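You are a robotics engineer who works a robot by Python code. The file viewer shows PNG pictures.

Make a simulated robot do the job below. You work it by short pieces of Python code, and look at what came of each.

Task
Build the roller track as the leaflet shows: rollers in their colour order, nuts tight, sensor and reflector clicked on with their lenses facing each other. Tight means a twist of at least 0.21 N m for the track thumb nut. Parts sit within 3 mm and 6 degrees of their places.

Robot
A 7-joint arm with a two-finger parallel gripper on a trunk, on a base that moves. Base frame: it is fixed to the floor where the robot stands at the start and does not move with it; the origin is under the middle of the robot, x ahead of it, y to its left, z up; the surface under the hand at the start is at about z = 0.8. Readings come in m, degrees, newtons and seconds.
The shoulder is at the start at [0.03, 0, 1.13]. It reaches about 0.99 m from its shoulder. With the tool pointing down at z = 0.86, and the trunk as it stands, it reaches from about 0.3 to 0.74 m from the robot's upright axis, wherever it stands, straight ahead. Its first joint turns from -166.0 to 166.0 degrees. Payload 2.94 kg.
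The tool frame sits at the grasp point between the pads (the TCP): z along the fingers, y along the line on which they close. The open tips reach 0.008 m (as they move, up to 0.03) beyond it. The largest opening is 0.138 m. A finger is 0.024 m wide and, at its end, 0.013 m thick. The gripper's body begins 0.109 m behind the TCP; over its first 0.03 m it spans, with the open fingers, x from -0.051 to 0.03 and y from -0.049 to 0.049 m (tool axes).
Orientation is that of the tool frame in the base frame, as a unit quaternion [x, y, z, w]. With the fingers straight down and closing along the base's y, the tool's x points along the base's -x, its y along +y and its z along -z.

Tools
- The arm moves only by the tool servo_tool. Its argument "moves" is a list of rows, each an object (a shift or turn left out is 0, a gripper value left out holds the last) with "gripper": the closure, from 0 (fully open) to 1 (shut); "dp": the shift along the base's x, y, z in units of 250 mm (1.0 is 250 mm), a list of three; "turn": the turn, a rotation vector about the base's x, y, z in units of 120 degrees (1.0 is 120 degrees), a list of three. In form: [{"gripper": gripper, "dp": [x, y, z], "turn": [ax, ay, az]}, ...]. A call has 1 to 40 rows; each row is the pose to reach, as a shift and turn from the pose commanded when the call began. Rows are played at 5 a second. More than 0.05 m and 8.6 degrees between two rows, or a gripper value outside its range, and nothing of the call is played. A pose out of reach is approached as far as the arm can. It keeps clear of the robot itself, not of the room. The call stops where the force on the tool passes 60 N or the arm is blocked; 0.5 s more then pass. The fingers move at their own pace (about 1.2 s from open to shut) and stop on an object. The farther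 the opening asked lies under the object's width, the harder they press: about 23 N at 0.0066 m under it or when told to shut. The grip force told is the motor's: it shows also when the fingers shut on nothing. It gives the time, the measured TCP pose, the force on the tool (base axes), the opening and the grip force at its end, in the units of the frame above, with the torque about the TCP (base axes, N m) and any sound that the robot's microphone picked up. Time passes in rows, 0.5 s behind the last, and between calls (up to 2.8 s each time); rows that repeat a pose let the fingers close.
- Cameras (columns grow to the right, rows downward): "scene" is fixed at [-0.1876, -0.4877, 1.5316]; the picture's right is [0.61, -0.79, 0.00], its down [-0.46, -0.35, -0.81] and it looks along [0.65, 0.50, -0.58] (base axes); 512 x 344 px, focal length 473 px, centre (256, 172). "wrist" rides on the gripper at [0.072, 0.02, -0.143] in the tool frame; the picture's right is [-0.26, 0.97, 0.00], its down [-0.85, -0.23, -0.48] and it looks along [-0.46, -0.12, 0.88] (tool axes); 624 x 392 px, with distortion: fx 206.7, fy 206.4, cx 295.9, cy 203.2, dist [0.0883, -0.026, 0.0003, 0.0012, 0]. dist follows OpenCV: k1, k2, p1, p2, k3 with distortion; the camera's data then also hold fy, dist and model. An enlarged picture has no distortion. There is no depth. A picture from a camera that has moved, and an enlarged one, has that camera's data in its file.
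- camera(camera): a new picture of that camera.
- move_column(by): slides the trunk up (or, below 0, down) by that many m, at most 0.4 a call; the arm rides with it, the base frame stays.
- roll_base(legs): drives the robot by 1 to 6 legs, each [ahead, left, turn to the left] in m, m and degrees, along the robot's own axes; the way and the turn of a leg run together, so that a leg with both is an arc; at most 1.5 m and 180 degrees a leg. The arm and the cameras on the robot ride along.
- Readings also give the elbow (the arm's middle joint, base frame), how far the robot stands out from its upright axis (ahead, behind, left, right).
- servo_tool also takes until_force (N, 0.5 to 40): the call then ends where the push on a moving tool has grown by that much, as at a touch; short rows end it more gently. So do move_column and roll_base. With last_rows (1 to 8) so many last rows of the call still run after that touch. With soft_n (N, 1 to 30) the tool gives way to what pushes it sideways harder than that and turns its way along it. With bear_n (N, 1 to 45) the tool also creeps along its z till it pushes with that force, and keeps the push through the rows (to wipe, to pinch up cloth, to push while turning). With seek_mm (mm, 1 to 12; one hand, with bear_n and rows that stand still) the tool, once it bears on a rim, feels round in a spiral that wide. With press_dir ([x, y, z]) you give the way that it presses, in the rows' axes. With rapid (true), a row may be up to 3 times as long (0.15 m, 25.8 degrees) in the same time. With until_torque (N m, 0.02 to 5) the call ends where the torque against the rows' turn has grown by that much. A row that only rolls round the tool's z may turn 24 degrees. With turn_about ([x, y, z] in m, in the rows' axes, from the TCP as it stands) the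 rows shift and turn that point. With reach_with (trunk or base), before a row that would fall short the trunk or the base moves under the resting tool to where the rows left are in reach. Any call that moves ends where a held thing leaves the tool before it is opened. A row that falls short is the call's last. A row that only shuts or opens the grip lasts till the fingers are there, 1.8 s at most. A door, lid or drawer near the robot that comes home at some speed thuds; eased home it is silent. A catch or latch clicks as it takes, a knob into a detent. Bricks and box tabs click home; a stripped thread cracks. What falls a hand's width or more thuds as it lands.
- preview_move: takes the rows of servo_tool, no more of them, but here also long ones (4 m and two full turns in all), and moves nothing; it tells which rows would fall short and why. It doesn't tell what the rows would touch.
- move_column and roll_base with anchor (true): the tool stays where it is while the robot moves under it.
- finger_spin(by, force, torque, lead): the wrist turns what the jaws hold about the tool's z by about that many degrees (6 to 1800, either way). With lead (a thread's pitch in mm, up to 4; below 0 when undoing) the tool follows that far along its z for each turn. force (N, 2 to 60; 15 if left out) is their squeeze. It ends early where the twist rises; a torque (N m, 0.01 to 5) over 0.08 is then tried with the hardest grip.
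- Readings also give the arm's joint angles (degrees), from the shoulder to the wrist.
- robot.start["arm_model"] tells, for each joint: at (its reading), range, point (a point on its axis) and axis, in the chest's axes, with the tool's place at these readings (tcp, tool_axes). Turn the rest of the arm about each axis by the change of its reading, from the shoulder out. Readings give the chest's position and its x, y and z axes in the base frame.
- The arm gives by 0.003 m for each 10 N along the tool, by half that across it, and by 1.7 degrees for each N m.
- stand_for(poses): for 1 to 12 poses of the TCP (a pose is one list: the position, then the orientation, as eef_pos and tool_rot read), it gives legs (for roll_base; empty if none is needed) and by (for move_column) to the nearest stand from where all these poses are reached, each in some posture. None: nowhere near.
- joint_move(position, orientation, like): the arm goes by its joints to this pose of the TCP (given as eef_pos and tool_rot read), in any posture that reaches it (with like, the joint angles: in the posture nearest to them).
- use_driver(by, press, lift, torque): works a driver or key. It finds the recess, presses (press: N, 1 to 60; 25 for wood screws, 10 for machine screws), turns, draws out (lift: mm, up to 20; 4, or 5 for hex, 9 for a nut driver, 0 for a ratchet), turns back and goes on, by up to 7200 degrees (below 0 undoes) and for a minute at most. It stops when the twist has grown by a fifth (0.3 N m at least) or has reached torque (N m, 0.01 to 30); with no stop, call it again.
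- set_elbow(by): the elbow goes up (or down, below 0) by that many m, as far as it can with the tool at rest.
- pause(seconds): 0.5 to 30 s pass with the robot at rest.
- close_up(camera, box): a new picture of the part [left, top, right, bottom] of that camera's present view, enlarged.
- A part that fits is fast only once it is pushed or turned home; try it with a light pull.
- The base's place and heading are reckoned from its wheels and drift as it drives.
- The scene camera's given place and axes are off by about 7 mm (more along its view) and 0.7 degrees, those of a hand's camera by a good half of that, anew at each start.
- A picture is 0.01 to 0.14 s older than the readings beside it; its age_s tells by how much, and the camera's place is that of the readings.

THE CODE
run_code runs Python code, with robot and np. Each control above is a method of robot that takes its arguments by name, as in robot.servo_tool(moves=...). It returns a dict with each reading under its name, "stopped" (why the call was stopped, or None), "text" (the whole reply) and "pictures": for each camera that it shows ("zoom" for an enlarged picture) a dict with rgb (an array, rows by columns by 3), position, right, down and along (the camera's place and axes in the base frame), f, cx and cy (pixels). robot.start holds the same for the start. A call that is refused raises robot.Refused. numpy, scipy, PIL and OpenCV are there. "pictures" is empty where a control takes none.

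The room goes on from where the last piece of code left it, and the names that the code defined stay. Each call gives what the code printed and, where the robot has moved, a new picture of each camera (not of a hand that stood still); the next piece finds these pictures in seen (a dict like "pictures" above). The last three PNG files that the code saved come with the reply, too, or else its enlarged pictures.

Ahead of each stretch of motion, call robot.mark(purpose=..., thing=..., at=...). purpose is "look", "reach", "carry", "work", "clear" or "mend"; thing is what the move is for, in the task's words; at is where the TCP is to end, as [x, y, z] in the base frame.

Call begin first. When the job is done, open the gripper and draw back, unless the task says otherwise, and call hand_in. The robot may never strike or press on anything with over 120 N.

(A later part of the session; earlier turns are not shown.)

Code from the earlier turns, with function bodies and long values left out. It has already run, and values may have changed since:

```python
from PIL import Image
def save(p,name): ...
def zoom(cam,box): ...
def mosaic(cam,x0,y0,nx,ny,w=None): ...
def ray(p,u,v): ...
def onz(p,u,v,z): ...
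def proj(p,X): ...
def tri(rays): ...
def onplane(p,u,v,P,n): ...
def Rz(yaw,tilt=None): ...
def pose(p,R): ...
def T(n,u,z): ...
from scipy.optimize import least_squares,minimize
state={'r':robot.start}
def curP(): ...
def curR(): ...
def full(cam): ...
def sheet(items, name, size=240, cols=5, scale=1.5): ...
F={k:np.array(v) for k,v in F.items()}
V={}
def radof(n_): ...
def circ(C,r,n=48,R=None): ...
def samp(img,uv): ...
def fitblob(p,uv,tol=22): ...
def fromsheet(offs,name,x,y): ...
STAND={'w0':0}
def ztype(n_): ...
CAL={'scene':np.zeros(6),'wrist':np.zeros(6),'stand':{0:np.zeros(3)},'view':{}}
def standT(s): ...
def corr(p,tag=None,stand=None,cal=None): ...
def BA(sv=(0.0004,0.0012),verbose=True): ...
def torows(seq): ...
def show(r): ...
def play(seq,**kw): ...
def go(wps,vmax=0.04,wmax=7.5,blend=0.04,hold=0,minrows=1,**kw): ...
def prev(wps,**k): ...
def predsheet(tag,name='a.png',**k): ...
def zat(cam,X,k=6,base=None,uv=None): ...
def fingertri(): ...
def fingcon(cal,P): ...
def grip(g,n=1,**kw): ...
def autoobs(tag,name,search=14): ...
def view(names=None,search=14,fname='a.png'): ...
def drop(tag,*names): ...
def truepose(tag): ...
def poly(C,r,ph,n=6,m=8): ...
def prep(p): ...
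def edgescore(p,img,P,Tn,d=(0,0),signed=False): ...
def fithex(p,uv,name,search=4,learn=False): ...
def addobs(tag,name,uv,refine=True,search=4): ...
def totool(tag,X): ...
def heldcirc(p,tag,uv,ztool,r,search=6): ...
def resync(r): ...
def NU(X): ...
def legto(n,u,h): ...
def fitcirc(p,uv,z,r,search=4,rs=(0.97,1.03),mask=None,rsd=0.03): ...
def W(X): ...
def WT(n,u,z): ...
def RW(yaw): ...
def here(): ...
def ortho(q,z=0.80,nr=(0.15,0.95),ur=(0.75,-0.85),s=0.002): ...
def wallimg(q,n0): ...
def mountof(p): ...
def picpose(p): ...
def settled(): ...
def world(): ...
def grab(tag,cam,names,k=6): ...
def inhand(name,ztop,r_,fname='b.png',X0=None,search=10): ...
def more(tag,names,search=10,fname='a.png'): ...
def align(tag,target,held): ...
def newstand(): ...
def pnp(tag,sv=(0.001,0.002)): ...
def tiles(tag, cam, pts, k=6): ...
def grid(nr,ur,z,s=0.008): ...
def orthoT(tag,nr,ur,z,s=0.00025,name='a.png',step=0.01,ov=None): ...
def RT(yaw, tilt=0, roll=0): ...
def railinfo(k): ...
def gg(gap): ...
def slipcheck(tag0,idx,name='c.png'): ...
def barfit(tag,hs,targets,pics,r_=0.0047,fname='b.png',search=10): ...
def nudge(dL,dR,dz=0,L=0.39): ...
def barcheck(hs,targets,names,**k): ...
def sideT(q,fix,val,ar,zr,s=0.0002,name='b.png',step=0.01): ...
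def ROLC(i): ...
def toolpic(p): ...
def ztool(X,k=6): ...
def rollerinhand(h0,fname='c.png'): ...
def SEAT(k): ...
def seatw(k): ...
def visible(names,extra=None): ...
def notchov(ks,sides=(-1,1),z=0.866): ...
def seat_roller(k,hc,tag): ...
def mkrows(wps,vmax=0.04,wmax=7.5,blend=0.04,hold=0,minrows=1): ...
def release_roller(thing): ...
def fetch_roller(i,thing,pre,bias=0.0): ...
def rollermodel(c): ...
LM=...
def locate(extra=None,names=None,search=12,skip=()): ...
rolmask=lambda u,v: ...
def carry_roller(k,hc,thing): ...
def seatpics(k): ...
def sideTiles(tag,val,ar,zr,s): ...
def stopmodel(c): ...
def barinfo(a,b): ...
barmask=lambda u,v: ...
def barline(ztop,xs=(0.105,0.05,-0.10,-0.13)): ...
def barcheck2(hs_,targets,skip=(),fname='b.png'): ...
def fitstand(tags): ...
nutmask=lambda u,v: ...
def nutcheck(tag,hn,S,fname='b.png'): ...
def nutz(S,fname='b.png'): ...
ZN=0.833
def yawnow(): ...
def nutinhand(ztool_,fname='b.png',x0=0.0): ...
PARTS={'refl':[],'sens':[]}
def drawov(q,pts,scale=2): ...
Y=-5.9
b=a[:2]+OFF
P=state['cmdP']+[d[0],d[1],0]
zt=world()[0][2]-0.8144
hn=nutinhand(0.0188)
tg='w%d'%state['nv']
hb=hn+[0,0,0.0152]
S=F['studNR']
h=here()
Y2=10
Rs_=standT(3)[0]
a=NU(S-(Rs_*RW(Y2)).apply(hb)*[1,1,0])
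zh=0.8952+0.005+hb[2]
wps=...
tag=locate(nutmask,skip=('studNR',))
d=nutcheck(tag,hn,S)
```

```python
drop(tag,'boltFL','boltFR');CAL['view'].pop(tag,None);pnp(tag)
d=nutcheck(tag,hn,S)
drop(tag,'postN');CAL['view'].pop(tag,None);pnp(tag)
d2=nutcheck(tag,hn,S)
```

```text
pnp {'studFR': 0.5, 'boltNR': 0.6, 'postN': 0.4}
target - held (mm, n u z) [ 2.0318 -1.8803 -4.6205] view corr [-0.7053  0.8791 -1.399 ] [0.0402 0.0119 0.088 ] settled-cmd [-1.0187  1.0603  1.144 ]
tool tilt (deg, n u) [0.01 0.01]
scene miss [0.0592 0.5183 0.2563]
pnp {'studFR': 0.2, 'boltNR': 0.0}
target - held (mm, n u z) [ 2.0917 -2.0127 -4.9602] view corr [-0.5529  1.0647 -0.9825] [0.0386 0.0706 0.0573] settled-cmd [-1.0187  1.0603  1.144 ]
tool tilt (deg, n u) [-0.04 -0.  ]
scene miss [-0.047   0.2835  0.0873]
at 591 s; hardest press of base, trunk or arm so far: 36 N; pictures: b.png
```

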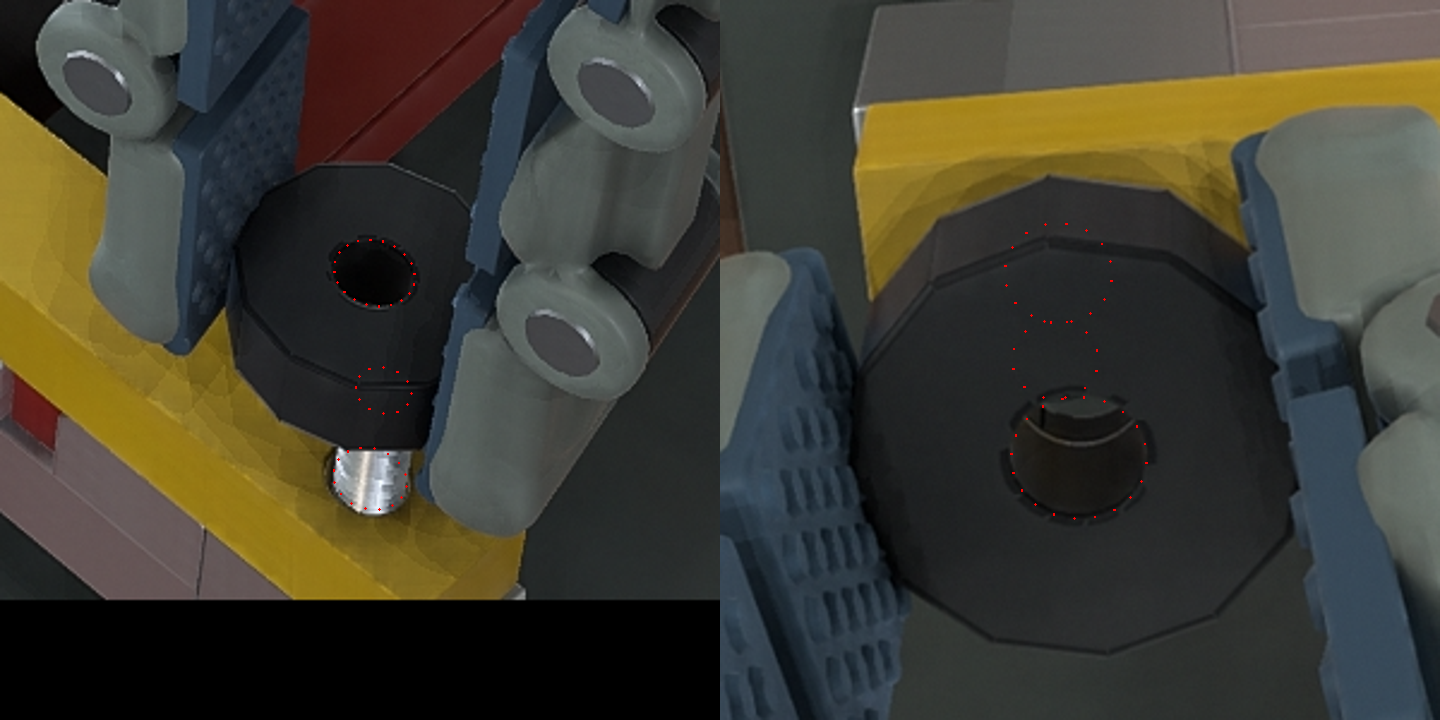

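```python
d=d2
P=state['cmdP']+[d[0],d[1],0]
P1=P+[0,0,-0.002];P2=P+[0,0,d[2]-0.0135]
r=go([(P1,None,None,0.002),(P2,None,None,0.003)],blend=0.002,until_force=4)
print(NU(world()[0]))
tag=locate(nutmask,skip=('studNR','boltFL','boltFR','postN'))
d=nutcheck(tag,hn,S)
```

```text
t 593.8 P [ 0.251  -0.3054  0.9181] err mm [0. 0. 0.] deg [-0.    0.11  0.12] F [-1.8, 1.7, 0.8] M [0.0, -0.03, -0.04] gap 0.0276 gf 22.9 J [47.2, 32.8, -0.6, 119.4, 0.6, 27.9, -57.9] stopped stopped in row 10: the force on the tool changed by as much as was asked; the commanded pose now lies on the row's line, as far along as the tool got
    joints allow a turn about the tool's z of: [280.0, -170.0] | hardest press of base, trunk or arm so far: 36 N | stops so far: 1 | stopped in row 10: the force on the tool changed by as much as was asked; the commanded pose now lies on the row's line, as far along as the tool got
[ 0.2945 -0.2641  0.9183]
w59 ['studFR 2.96', 'boltNR 6.00']
pnp {'studFR': 0.1, 'boltNR': 0.1}
target - held (mm, n u z) [-0.1889  0.0735 11.5715] view corr [ 0.2606  0.4387 -0.5884] [0.0296 0.0049 0.007 ] settled-cmd [-0.1996 -1.0739  0.2334]
tool tilt (deg, n u) [-0.07 -0.02]
scene miss [ 0.0567 -0.5006 -0.1645]
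at 594 s; hardest press of base, trunk or arm so far: 36 N; pictures: scene, wrist, a.png, b.png
```

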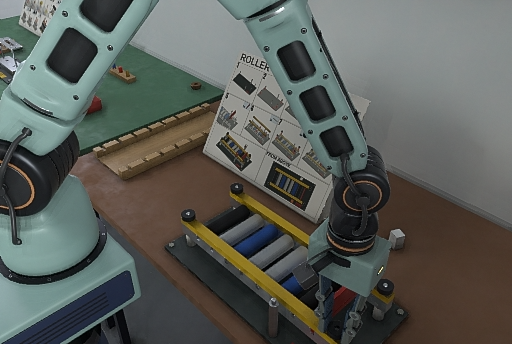

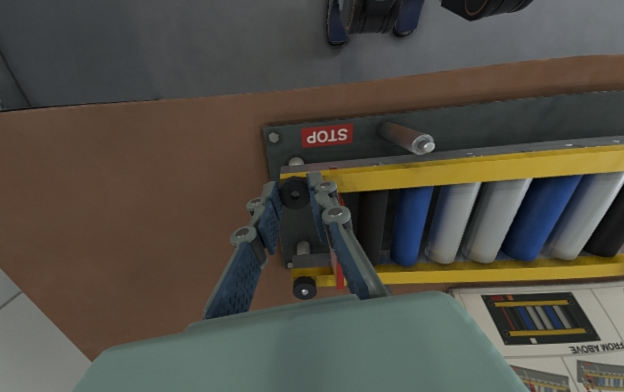

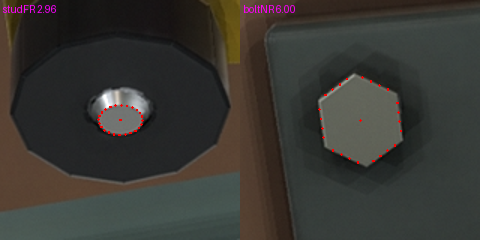

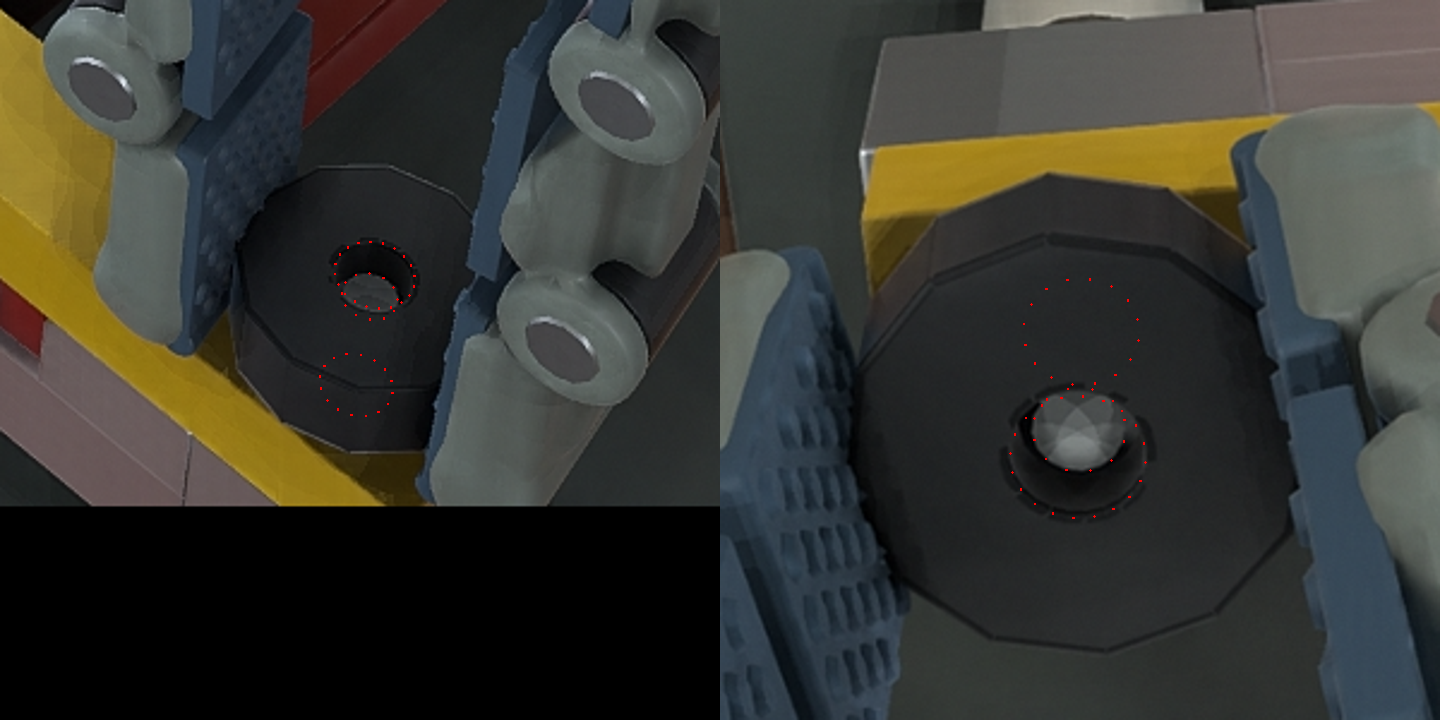

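```python
dc=align(tag,S,np.array([0,0,0.0235]));dc[2]=0.0005
robot.mark(purpose='work',thing='track thumb nut',at=list(curP()+dc-[0,0,0.0055]))
P=state['cmdP'].copy();R0=state['cmdR']
r=play([(P,R0,gg(0.036)),(P+dc*0.5,R0,gg(0.036)),(P+dc,R0,gg(0.036))])
tag=locate(nutmask,skip=('studNR','boltFL','boltFR','postN'))
print(totool(tag,S)*1e3)
ok=np.linalg.norm(totool(tag,S)[:2])<0.0013
if ok:
    r=robot.finger_spin(by=1800,force=15,torque=0.30,lead=1.25);resync(r);state['g']=gg(r['finger_gap'])
    print(r['stopped']); nutz(S)
```

```text
target - held (mm, n u z) [2.7176 0.7011 1.068 ] view corr [ 0.2606  0.4387 -0.5884] [0.0296 0.0049 0.007 ] settled-cmd [-0.1996 -1.0739  0.2334]
t 594.9 P [ 0.2554 -0.3065  0.9182] err mm [ 1.6 -1.4 -0.4] deg [-0.    0.11  0.12] F [-0.5, 0.6, -0.1] M [0.01, 0.0, -0.02] gap 0.036 gf 0.0 J [46.8, 32.9, -0.6, 119.0, 0.6, 28.1, -57.5] stopped None
    joints allow a turn about the tool's z of: [280.0, -170.0] | hardest press of base, trunk or arm so far: 36 N | stops so far: 1
w60 ['studFR 2.95', 'boltNR 6.00']
pnp {'studFR': 0.1, 'boltNR': 0.0}
[ 0.7863  0.7208 22.61  ]
t 661.6 P [ 0.2529 -0.3058  0.913 ] err mm [0. 0. 0.] deg [0. 0. 0.] F [0.4, -1.2, -0.4] M [0.0, 0.0, 0.02] gap 0.0422 gf 0.0 J [4.1, 48.1, -53.1, 120.0, 59.7, 43.3, 154.8] stopped None
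    mean force: [0.04, -0.14, 0.07] | hardest press of base, trunk or arm so far: 36 N | stops so far: 1 | fingers rolled: 1340.0 | strokes: 8
   base [-0.0116, 0.0448, -8.3] chest [-0.0109, 0.0452, 1.199] trunk [-0.419, 0.034]
None
nut top z 0.8950 phase 6
at 662 s; hardest press of base, trunk or arm so far: 36 N; pictures: scene, wrist, a.png, b.png
```

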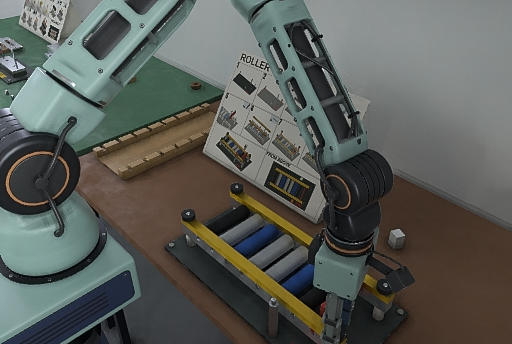

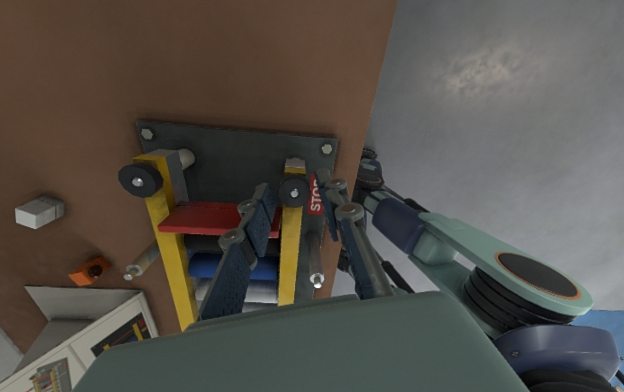

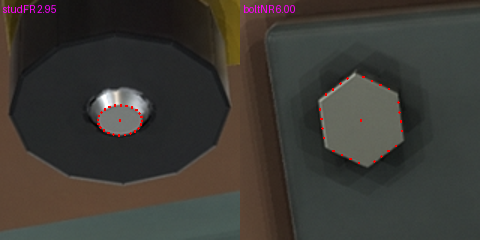

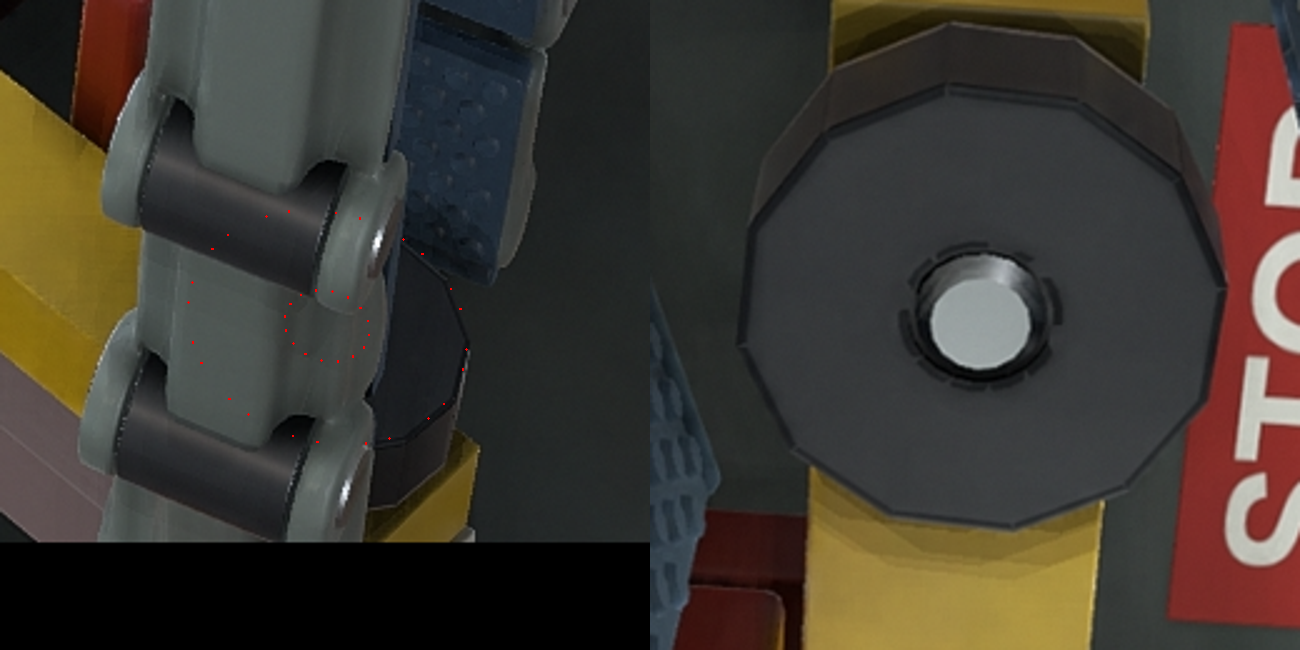

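```python
tag=locate(nutmask,skip=('studNR','boltFL','boltNL','studFL','studNL'))
for k,X in (('refl',T(0.605,-0.078,0.82)),('sens',T(0.63,-0.18,0.82))):
    p=zat('wrist',X,6)
    if p is not None: PARTS[k].append((tag,p))
r=robot.finger_spin(by=720,force=15,torque=0.30,lead=1.25);resync(r);state['g']=gg(r['finger_gap'])
print(r['stopped']); nutz(S)
```

```text
w61 ['studFR 2.96', 'boltFR 6.00', 'boltNR 6.00', 'postF 2.99', 'postN 3.00']
pnp {'studFR': 0.2, 'boltFR': 0.0, 'boltNR': 0.3, 'postF': 0.2, 'postN': 0.4}
t 683.4 P [ 0.2546 -0.3066  0.9119] err mm [0. 0. 0.] deg [0. 0. 0.] F [0.1, -0.8, -0.8] M [-0.01, 0.03, 0.02] gap 0.0422 gf 0.0 J [18.4, 38.8, -34.3, 119.5, 39.7, 33.0, 72.6] stopped the twist at the wrist rose to the torque asked for
    mean force: [-0.04, 0.04, -0.02] | hardest press of base, trunk or arm so far: 36 N | stops so far: 1 | fingers rolled: 124.0 | strokes: 3 | stopped: the twist at the wrist rose to the torque asked for
   base [-0.0116, 0.0448, -8.3] chest [-0.0109, 0.0452, 1.199] trunk [-0.42, 0.034]
the twist at the wrist rose to the torque asked for
nut top z 0.8946 phase 21
at 683 s; hardest press of base, trunk or arm so far: 36 N; pictures: scene, wrist, a.png, b.png
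```

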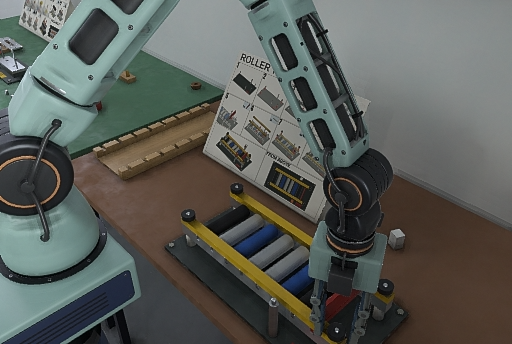

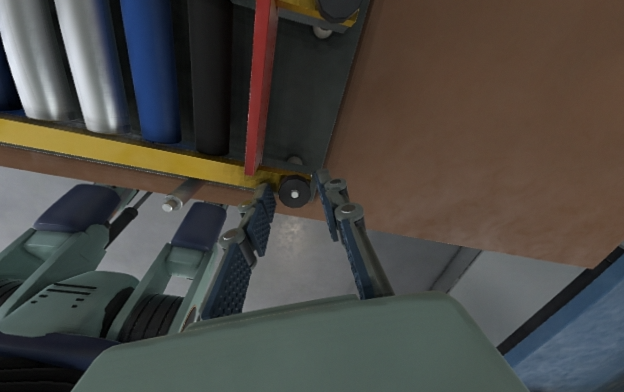

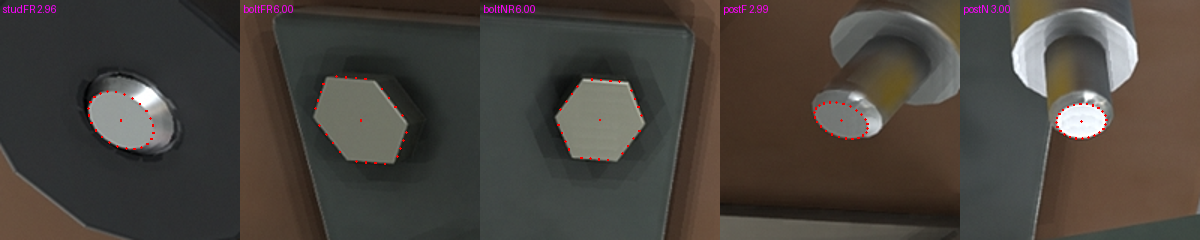

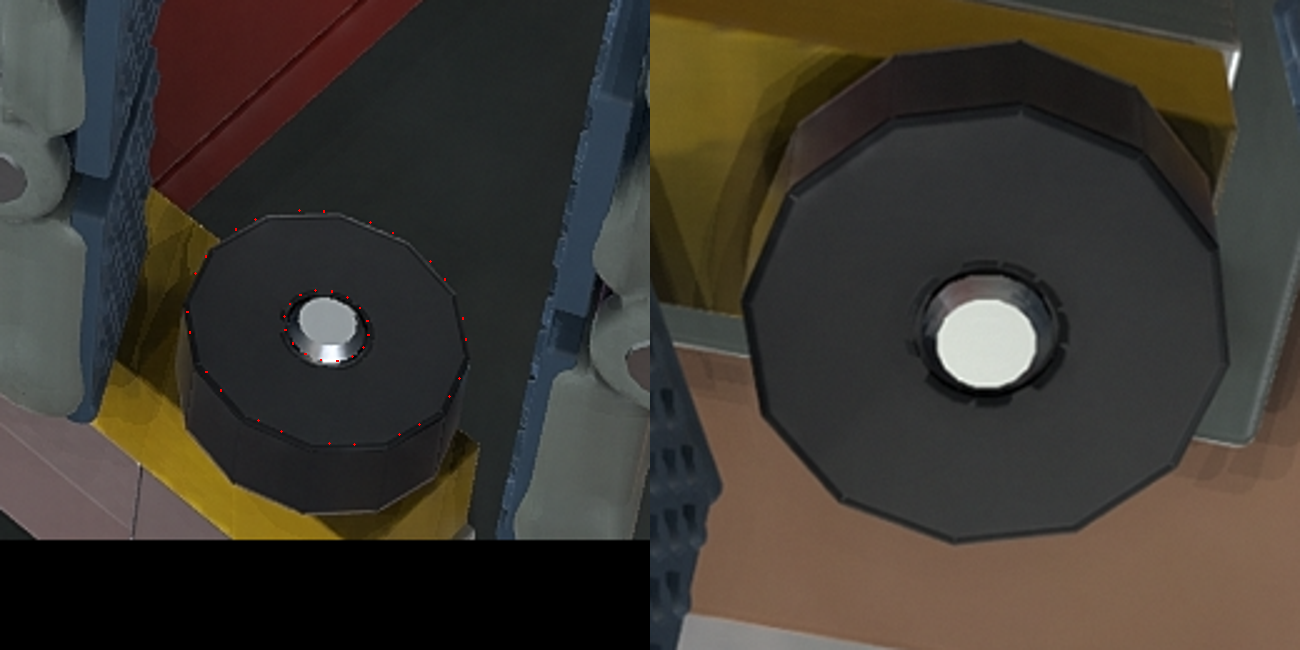

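```python
def partsheet(k,name,X,size=300,scale=1.3,ovf=None):
    it=[]
    for i,(tg_,p) in enumerate(PARTS[k]):
        if p is None: continue
        q=corr(p,tg_);it.append(('%d %s'%(i,tg_),q,X,ovf))
    return sheet(it,name,size=size,cols=4,scale=scale)
o1=partsheet('sens','a.png',T(0.63,-0.18,0.82))
o2=partsheet('refl','b.png',T(0.605,-0.078,0.82))
print(o1,o2)
```

```text
{'0 w52': (156, 46, 0, 0, 1.3), '1 w55': (155, 51, 390, 0, 1.3), '2 w56': (151, 47, 780, 0, 1.3), '3 w57': (154, 45, 1170, 0, 1.3), '4 None': (105, 21, 0, 390, 1.3), '5 w61': (45, 39, 390, 390, 1.3)} {'0 w51': (151, 63, 0, 0, 1.3), '1 w52': (155, 46, 390, 0, 1.3), '2 w53': (166, 40, 780, 0, 1.3), '3 w55': (154, 45, 1170, 0, 1.3), '4 None': (106, 21, 0, 390, 1.3), '5 w56': (156, 41, 390, 390, 1.3), '6 w57': (160, 39, 780, 390, 1.3), '7 None': (106, 21, 1170, 390, 1.3), '8 w61': (164, 38, 0, 780, 1.3)}
at 683 s; hardest press of base, trunk or arm so far: 36 N; pictures: a.png, b.png
```

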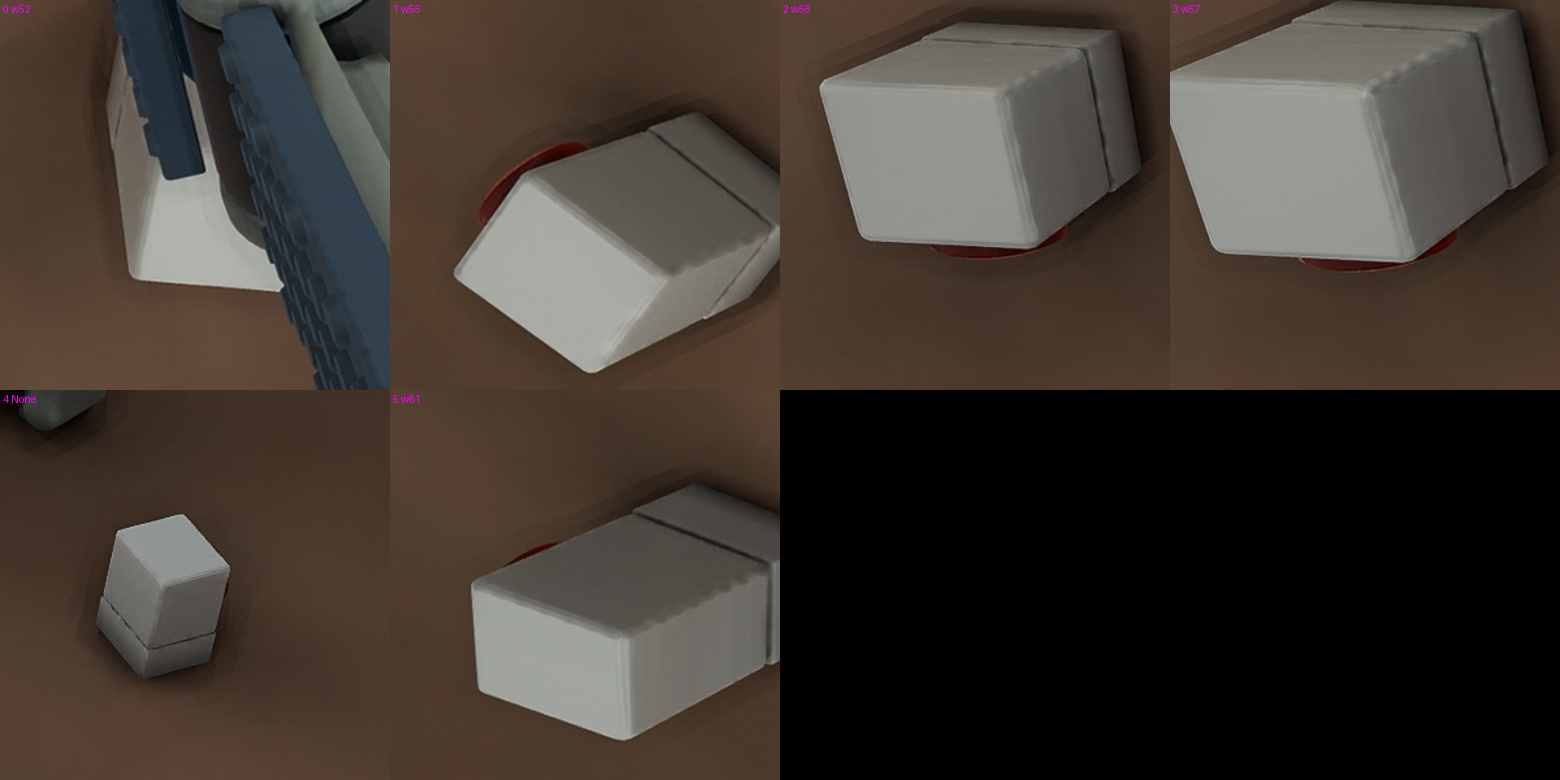

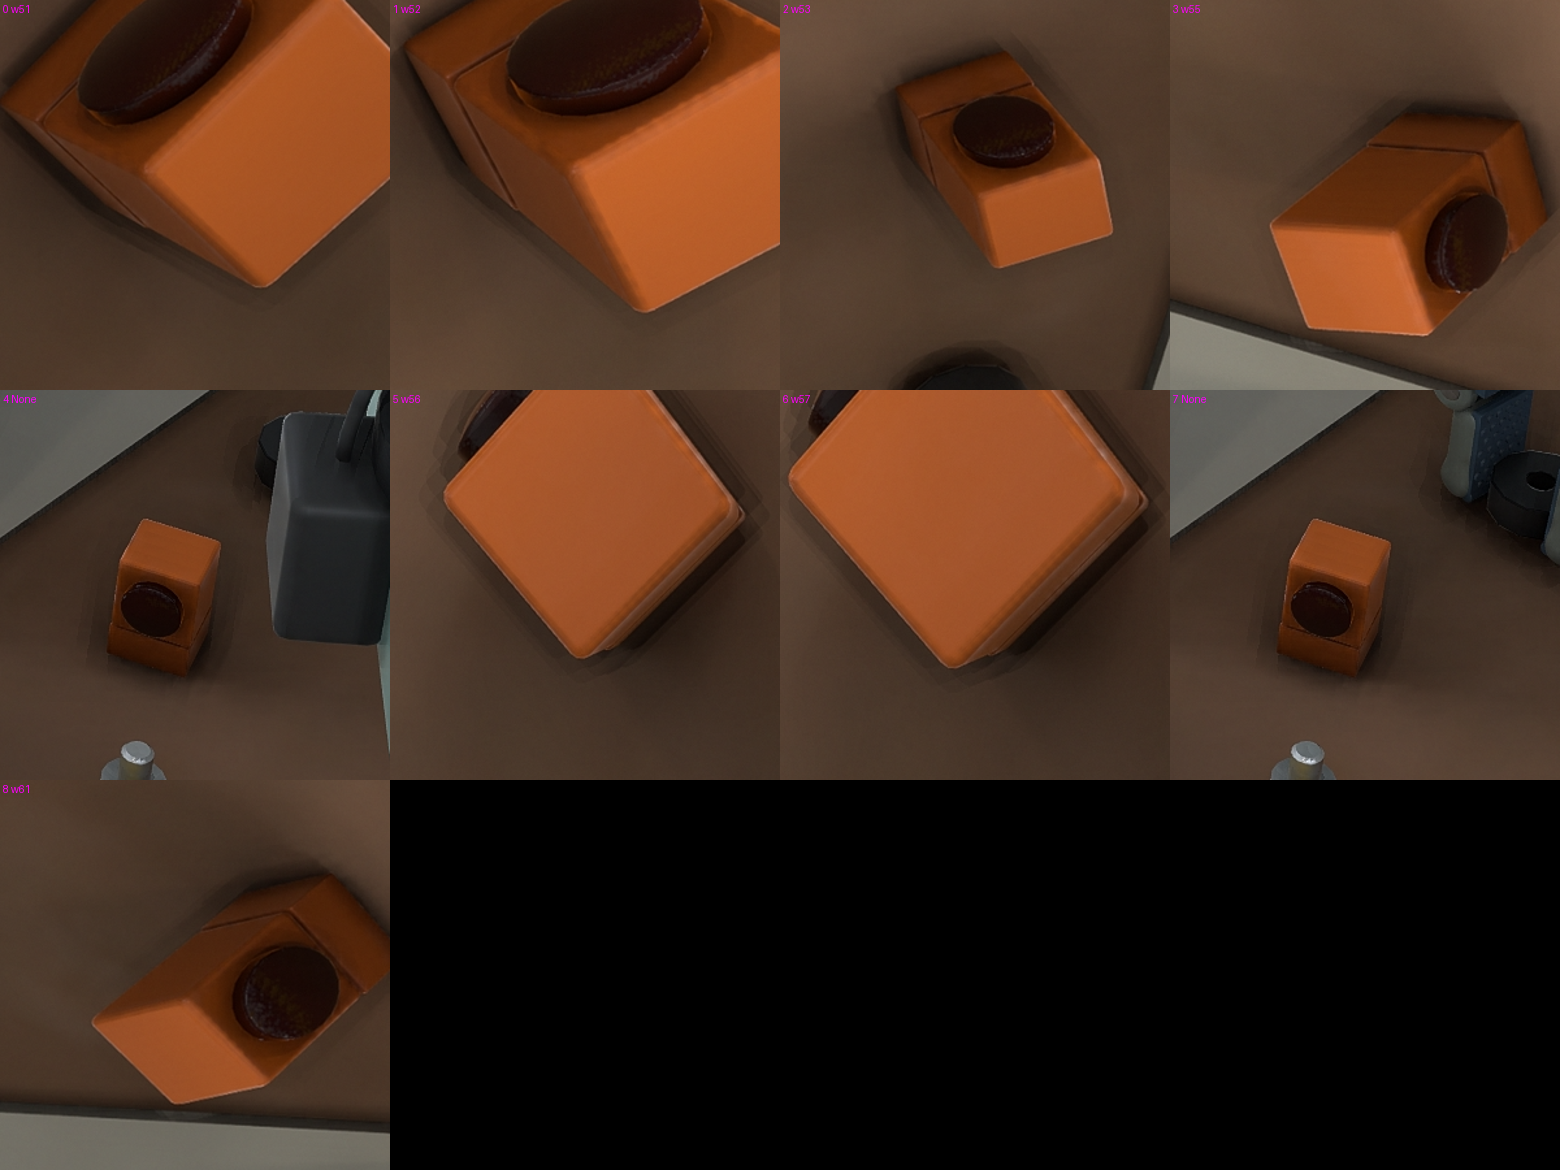

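```python
def uvs(o,lab,pts):
    l,t,x0,y0,s=o[lab];return np.array([[(x-x0)/s+l,(y-y0)/s+t] for x,y in pts])
def boxc(x,z=None):
    n_,u_,yaw,a_,b_,zt=x;c,s=np.cos(np.radians(yaw)),np.sin(np.radians(yaw))
    return np.array([T(n_+c*i*a_/2-s*j*b_/2,u_+s*i*a_/2+c*j*b_/2,zt if z is None else z) for i,j in ((1,1),(1,-1),(-1,-1),(-1,1))])
def fitbox(k,o,obs,x0):
    def res(x):
        r=[]
        for lab,pts in obs.items():
            tg_,p=PARTS[k][int(lab.split()[0])];q=corr(p,tg_);uv=uvs(o,lab,pts);pr=proj(q,boxc(x))
            for w in uv:
                j=np.argmin(np.linalg.norm(pr-w,axis=1));r+=list(pr[j]-w)
        return np.array(r)
    s=least_squares(res,x0,x_scale=[1e-3,1e-3,1,1e-3,1e-3,1e-3]);print(k,s.x.round(4),'rms px',np.sqrt(np.mean(s.fun**2)).round(2));return s.x
xs=fitbox('sens',o1,{'1 w55':[(525,172),(668,276),(592,374),(453,273)],'2 w56':[(820,84),(1003,92),(1033,249),(861,238)],'4 None':[(117,532),(183,514),(230,567),(163,586)],'5 w61':[(472,583),(628,638),(625,741),(479,690)]},[0.63,-0.18,-22,0.022,0.024,0.836])
xr=fitbox('refl',o2,{'2 w53':[(986,193),(1099,158),(1113,232),(997,268)],'3 w55':[(1270,225),(1396,230),(1428,336),(1308,328)],'4 None':[(143,519),(221,542),(199,588),(120,563)],'8 w61':[(92,1021),(186,1000),(266,1085),(175,1104)]},[0.605,-0.078,200,0.022,0.024,0.836])
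def boxov(x,z0=0.7992,m=8):
    t=np.linspace(0,1,m,endpoint=False)[:,None];A=boxc(x);B=boxc(x,z0);out=[]
    for i in range(4): out+=[A[i]+t*(A[(i+1)%4]-A[i]),B[i]+t*(B[(i+1)%4]-B[i]),A[i]+t*(B[i]-A[i])]
    return np.vstack(out)
o1=partsheet('sens','a.png',T(xs[0],xs[1],0.82),ovf=boxov(xs),size=340,scale=1.15)
o2=partsheet('refl','b.png',T(xr[0],xr[1],0.82),ovf=boxov(xr),size=340,scale=1.15)
```

```text
sens [  0.6235  -0.1739 -24.3418   0.0213   0.023    0.8339] rms px 1.37
refl [  0.5975  -0.0726 199.1331   0.0213   0.0228   0.8344] rms px 1.38
at 683 s; hardest press of base, trunk or arm so far: 36 N; pictures: a.png, b.png
```

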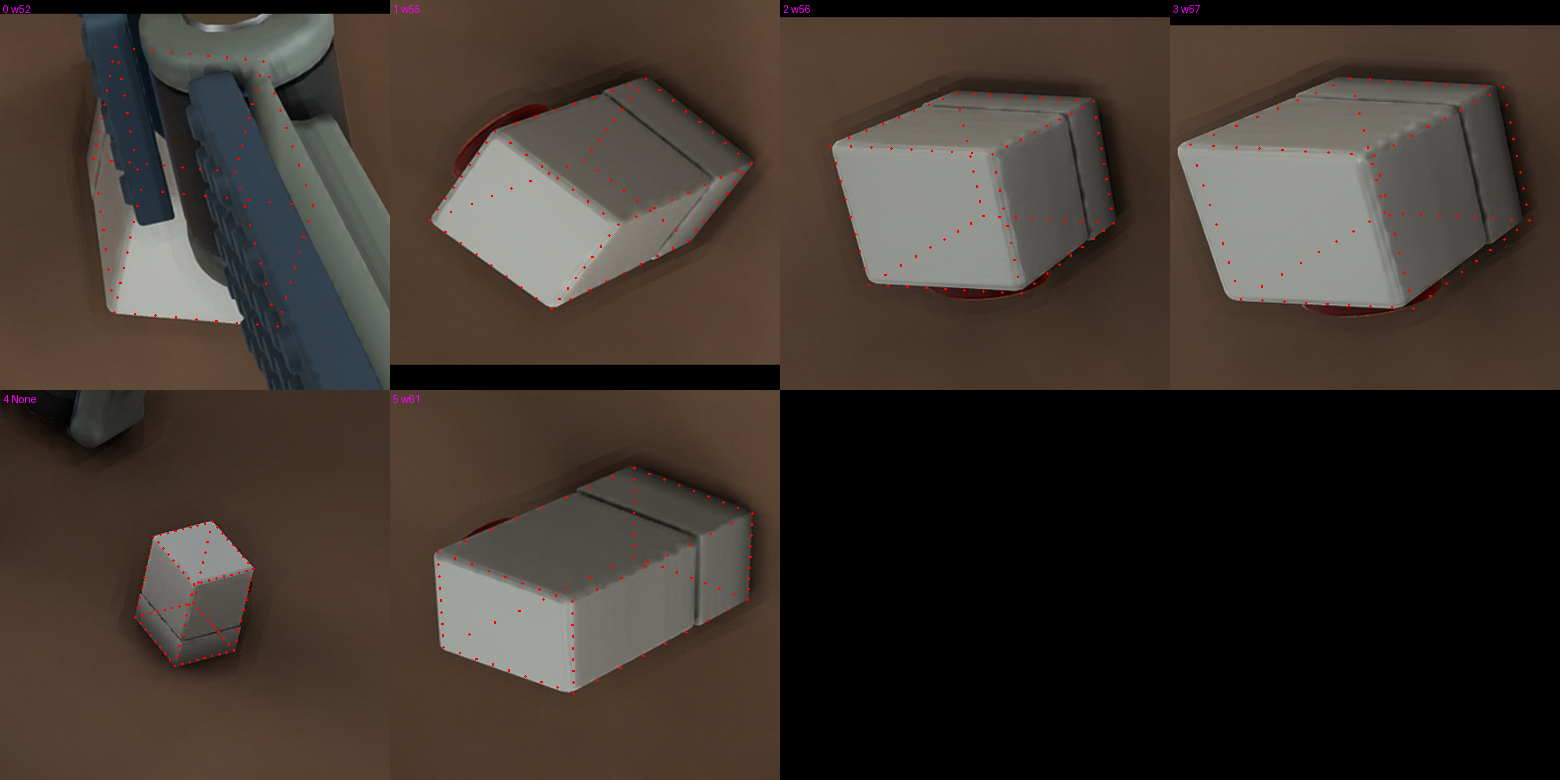

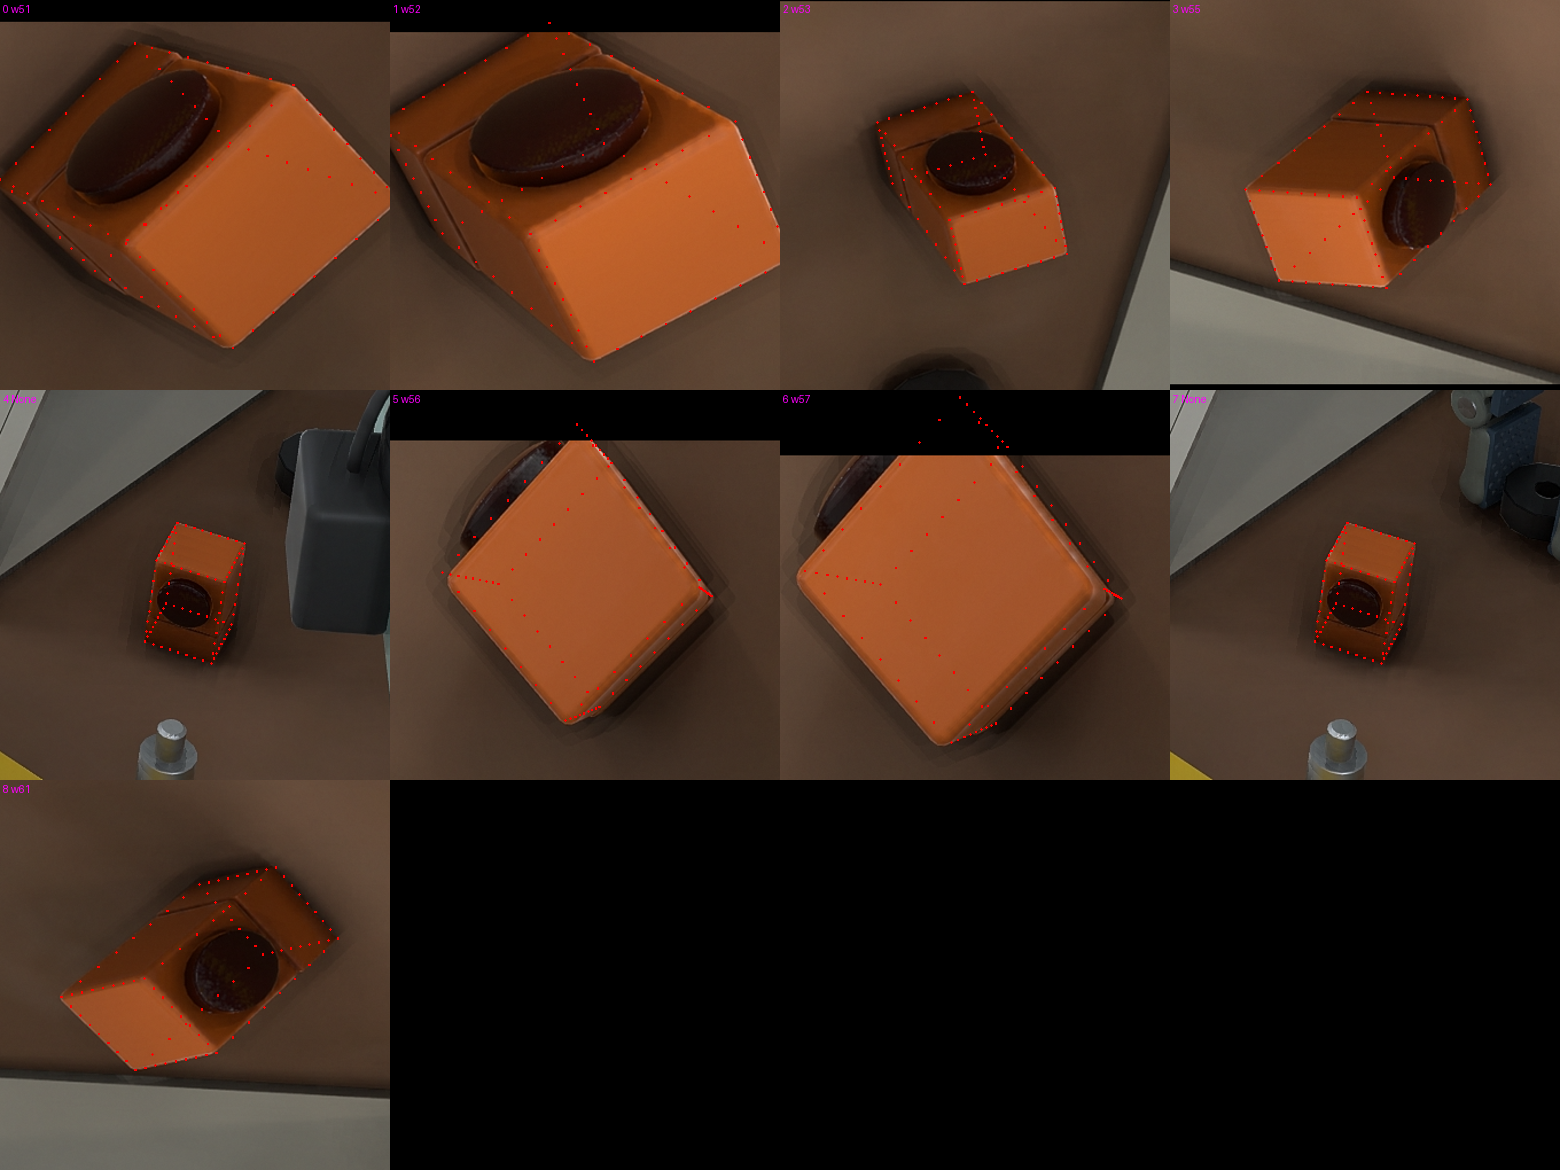

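```python
for nm in ('postF','postN'):
    tags=[t for t in V if nm in V[t] and t in CAL['view']];print(nm,tags,NU(F[nm]))
it=[]
for nm in ('postF','postN'):
    for t in [t for t in V if nm in V[t] and t in CAL['view']][-10:]:
        q=corr(V[t][nm],t);P_=F[nm]
        it.append((nm+' '+t,q,P_-[0,0,0.005],np.vstack([circ(P_,0.003,12),circ(P_-[0,0,0.010],0.008,24)])))
sheet(it,'a.png',size=200,cols=5,scale=1.5)
im=mosaic('scene',255,150,1,1,w=70);im2=mosaic('scene',195,125,1,1,w=70)
Image.fromarray(np.hstack([im,im2])).resize((1536,516),Image.LANCZOS).save('b.png')
```

```text
postF ['w0', 'w8', 'w9', 'w10', 'w15', 'w18', 'w23', 'w30', 'w40', 'w53', 'w54', 'w61'] [ 0.4638 -0.1557  0.9013]
postN ['w0', 'w10', 'w11', 'w12', 'w15', 'w18', 'w19', 'w20', 'w23', 'w28', 'w30', 'w31', 'w34', 'w37', 'w58', 'w61'] [ 0.264  -0.1562  0.9013]
at 683 s; hardest press of base, trunk or arm so far: 36 N; pictures: a.png, b.png
```

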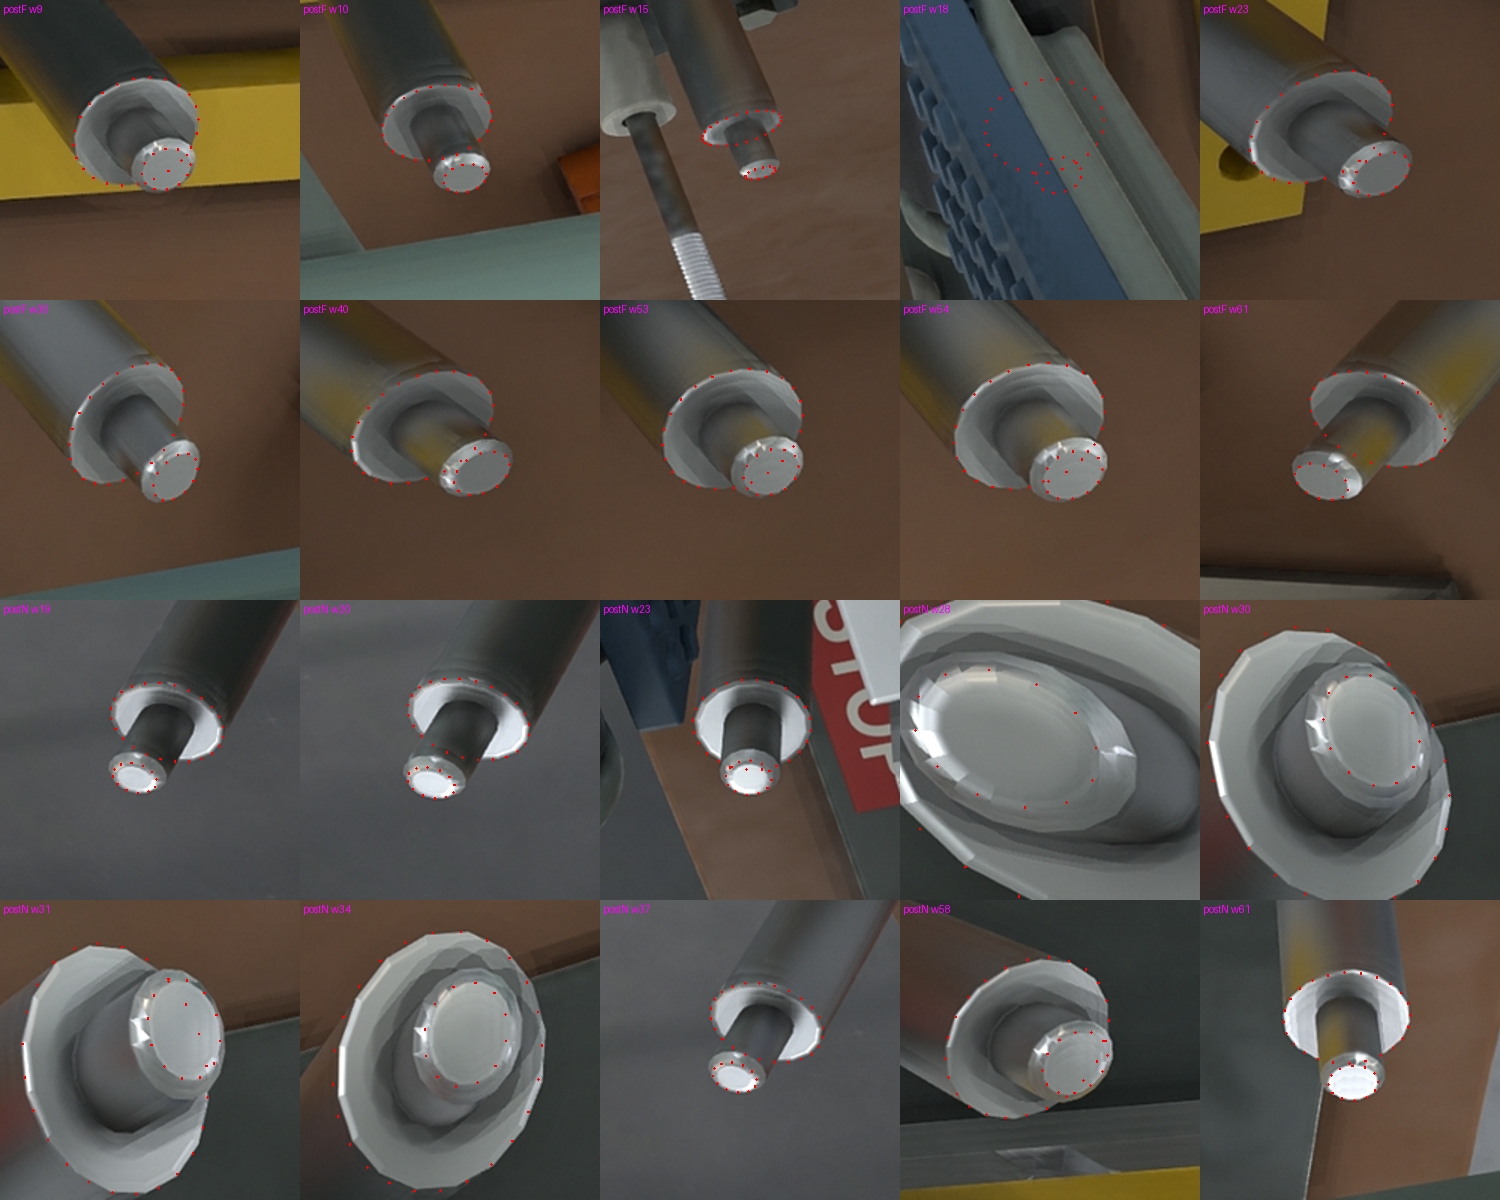

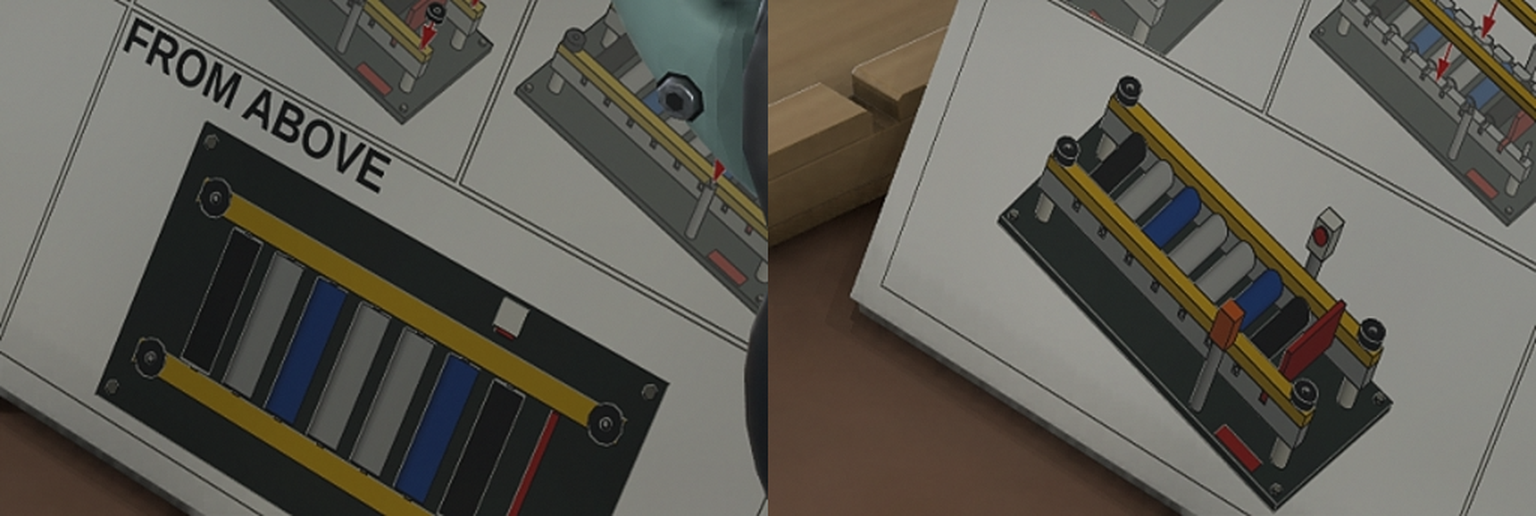

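```python
tag=locate(None,names=['studNR','postN','studFR','boltFR'])
Pt,Rt=truepose(tag);print(NU(Pt),here(),CAL['view'][tag])
def settrue(tag):
    Pt,Rt=truepose(tag);print('bookkeeping shift mm',(W(Pt)-state['cmdP'])*1e3);state['cmdP']=W(Pt)
y0=yawnow();print(y0)
ZB=0.8375;Y=xs[2]
h=NU(Pt)
wps=[(WT(h[0],h[1],0.968),RW(y0),gg(0.042),0.02),(WT(xs[0]-0.05,xs[1]-0.012,0.965),RW(Y-8),gg(0.042)),(WT(xs[0],xs[1],0.90),RW(Y),None,0.03),(WT(xs[0],xs[1],ZB),RW(Y),None,0.022)]
pr=prev(wps,blend=0.02)
```

```text
w62 ['studNR 2.99', 'postN 3.01']
pnp {'studNR': 0.3, 'postN': 0.3}
[ 0.2981 -0.2622  0.9121] [ 0.2983 -0.2636  0.9119] [ 0.0008 -0.0004  0.0016  0.0002  0.0005 -0.0009]
-153.3085149688338
27 rows: every row is in reach
at 683 s; hardest press of base, trunk or arm so far: 36 N; pictures: scene, wrist, a.png
```

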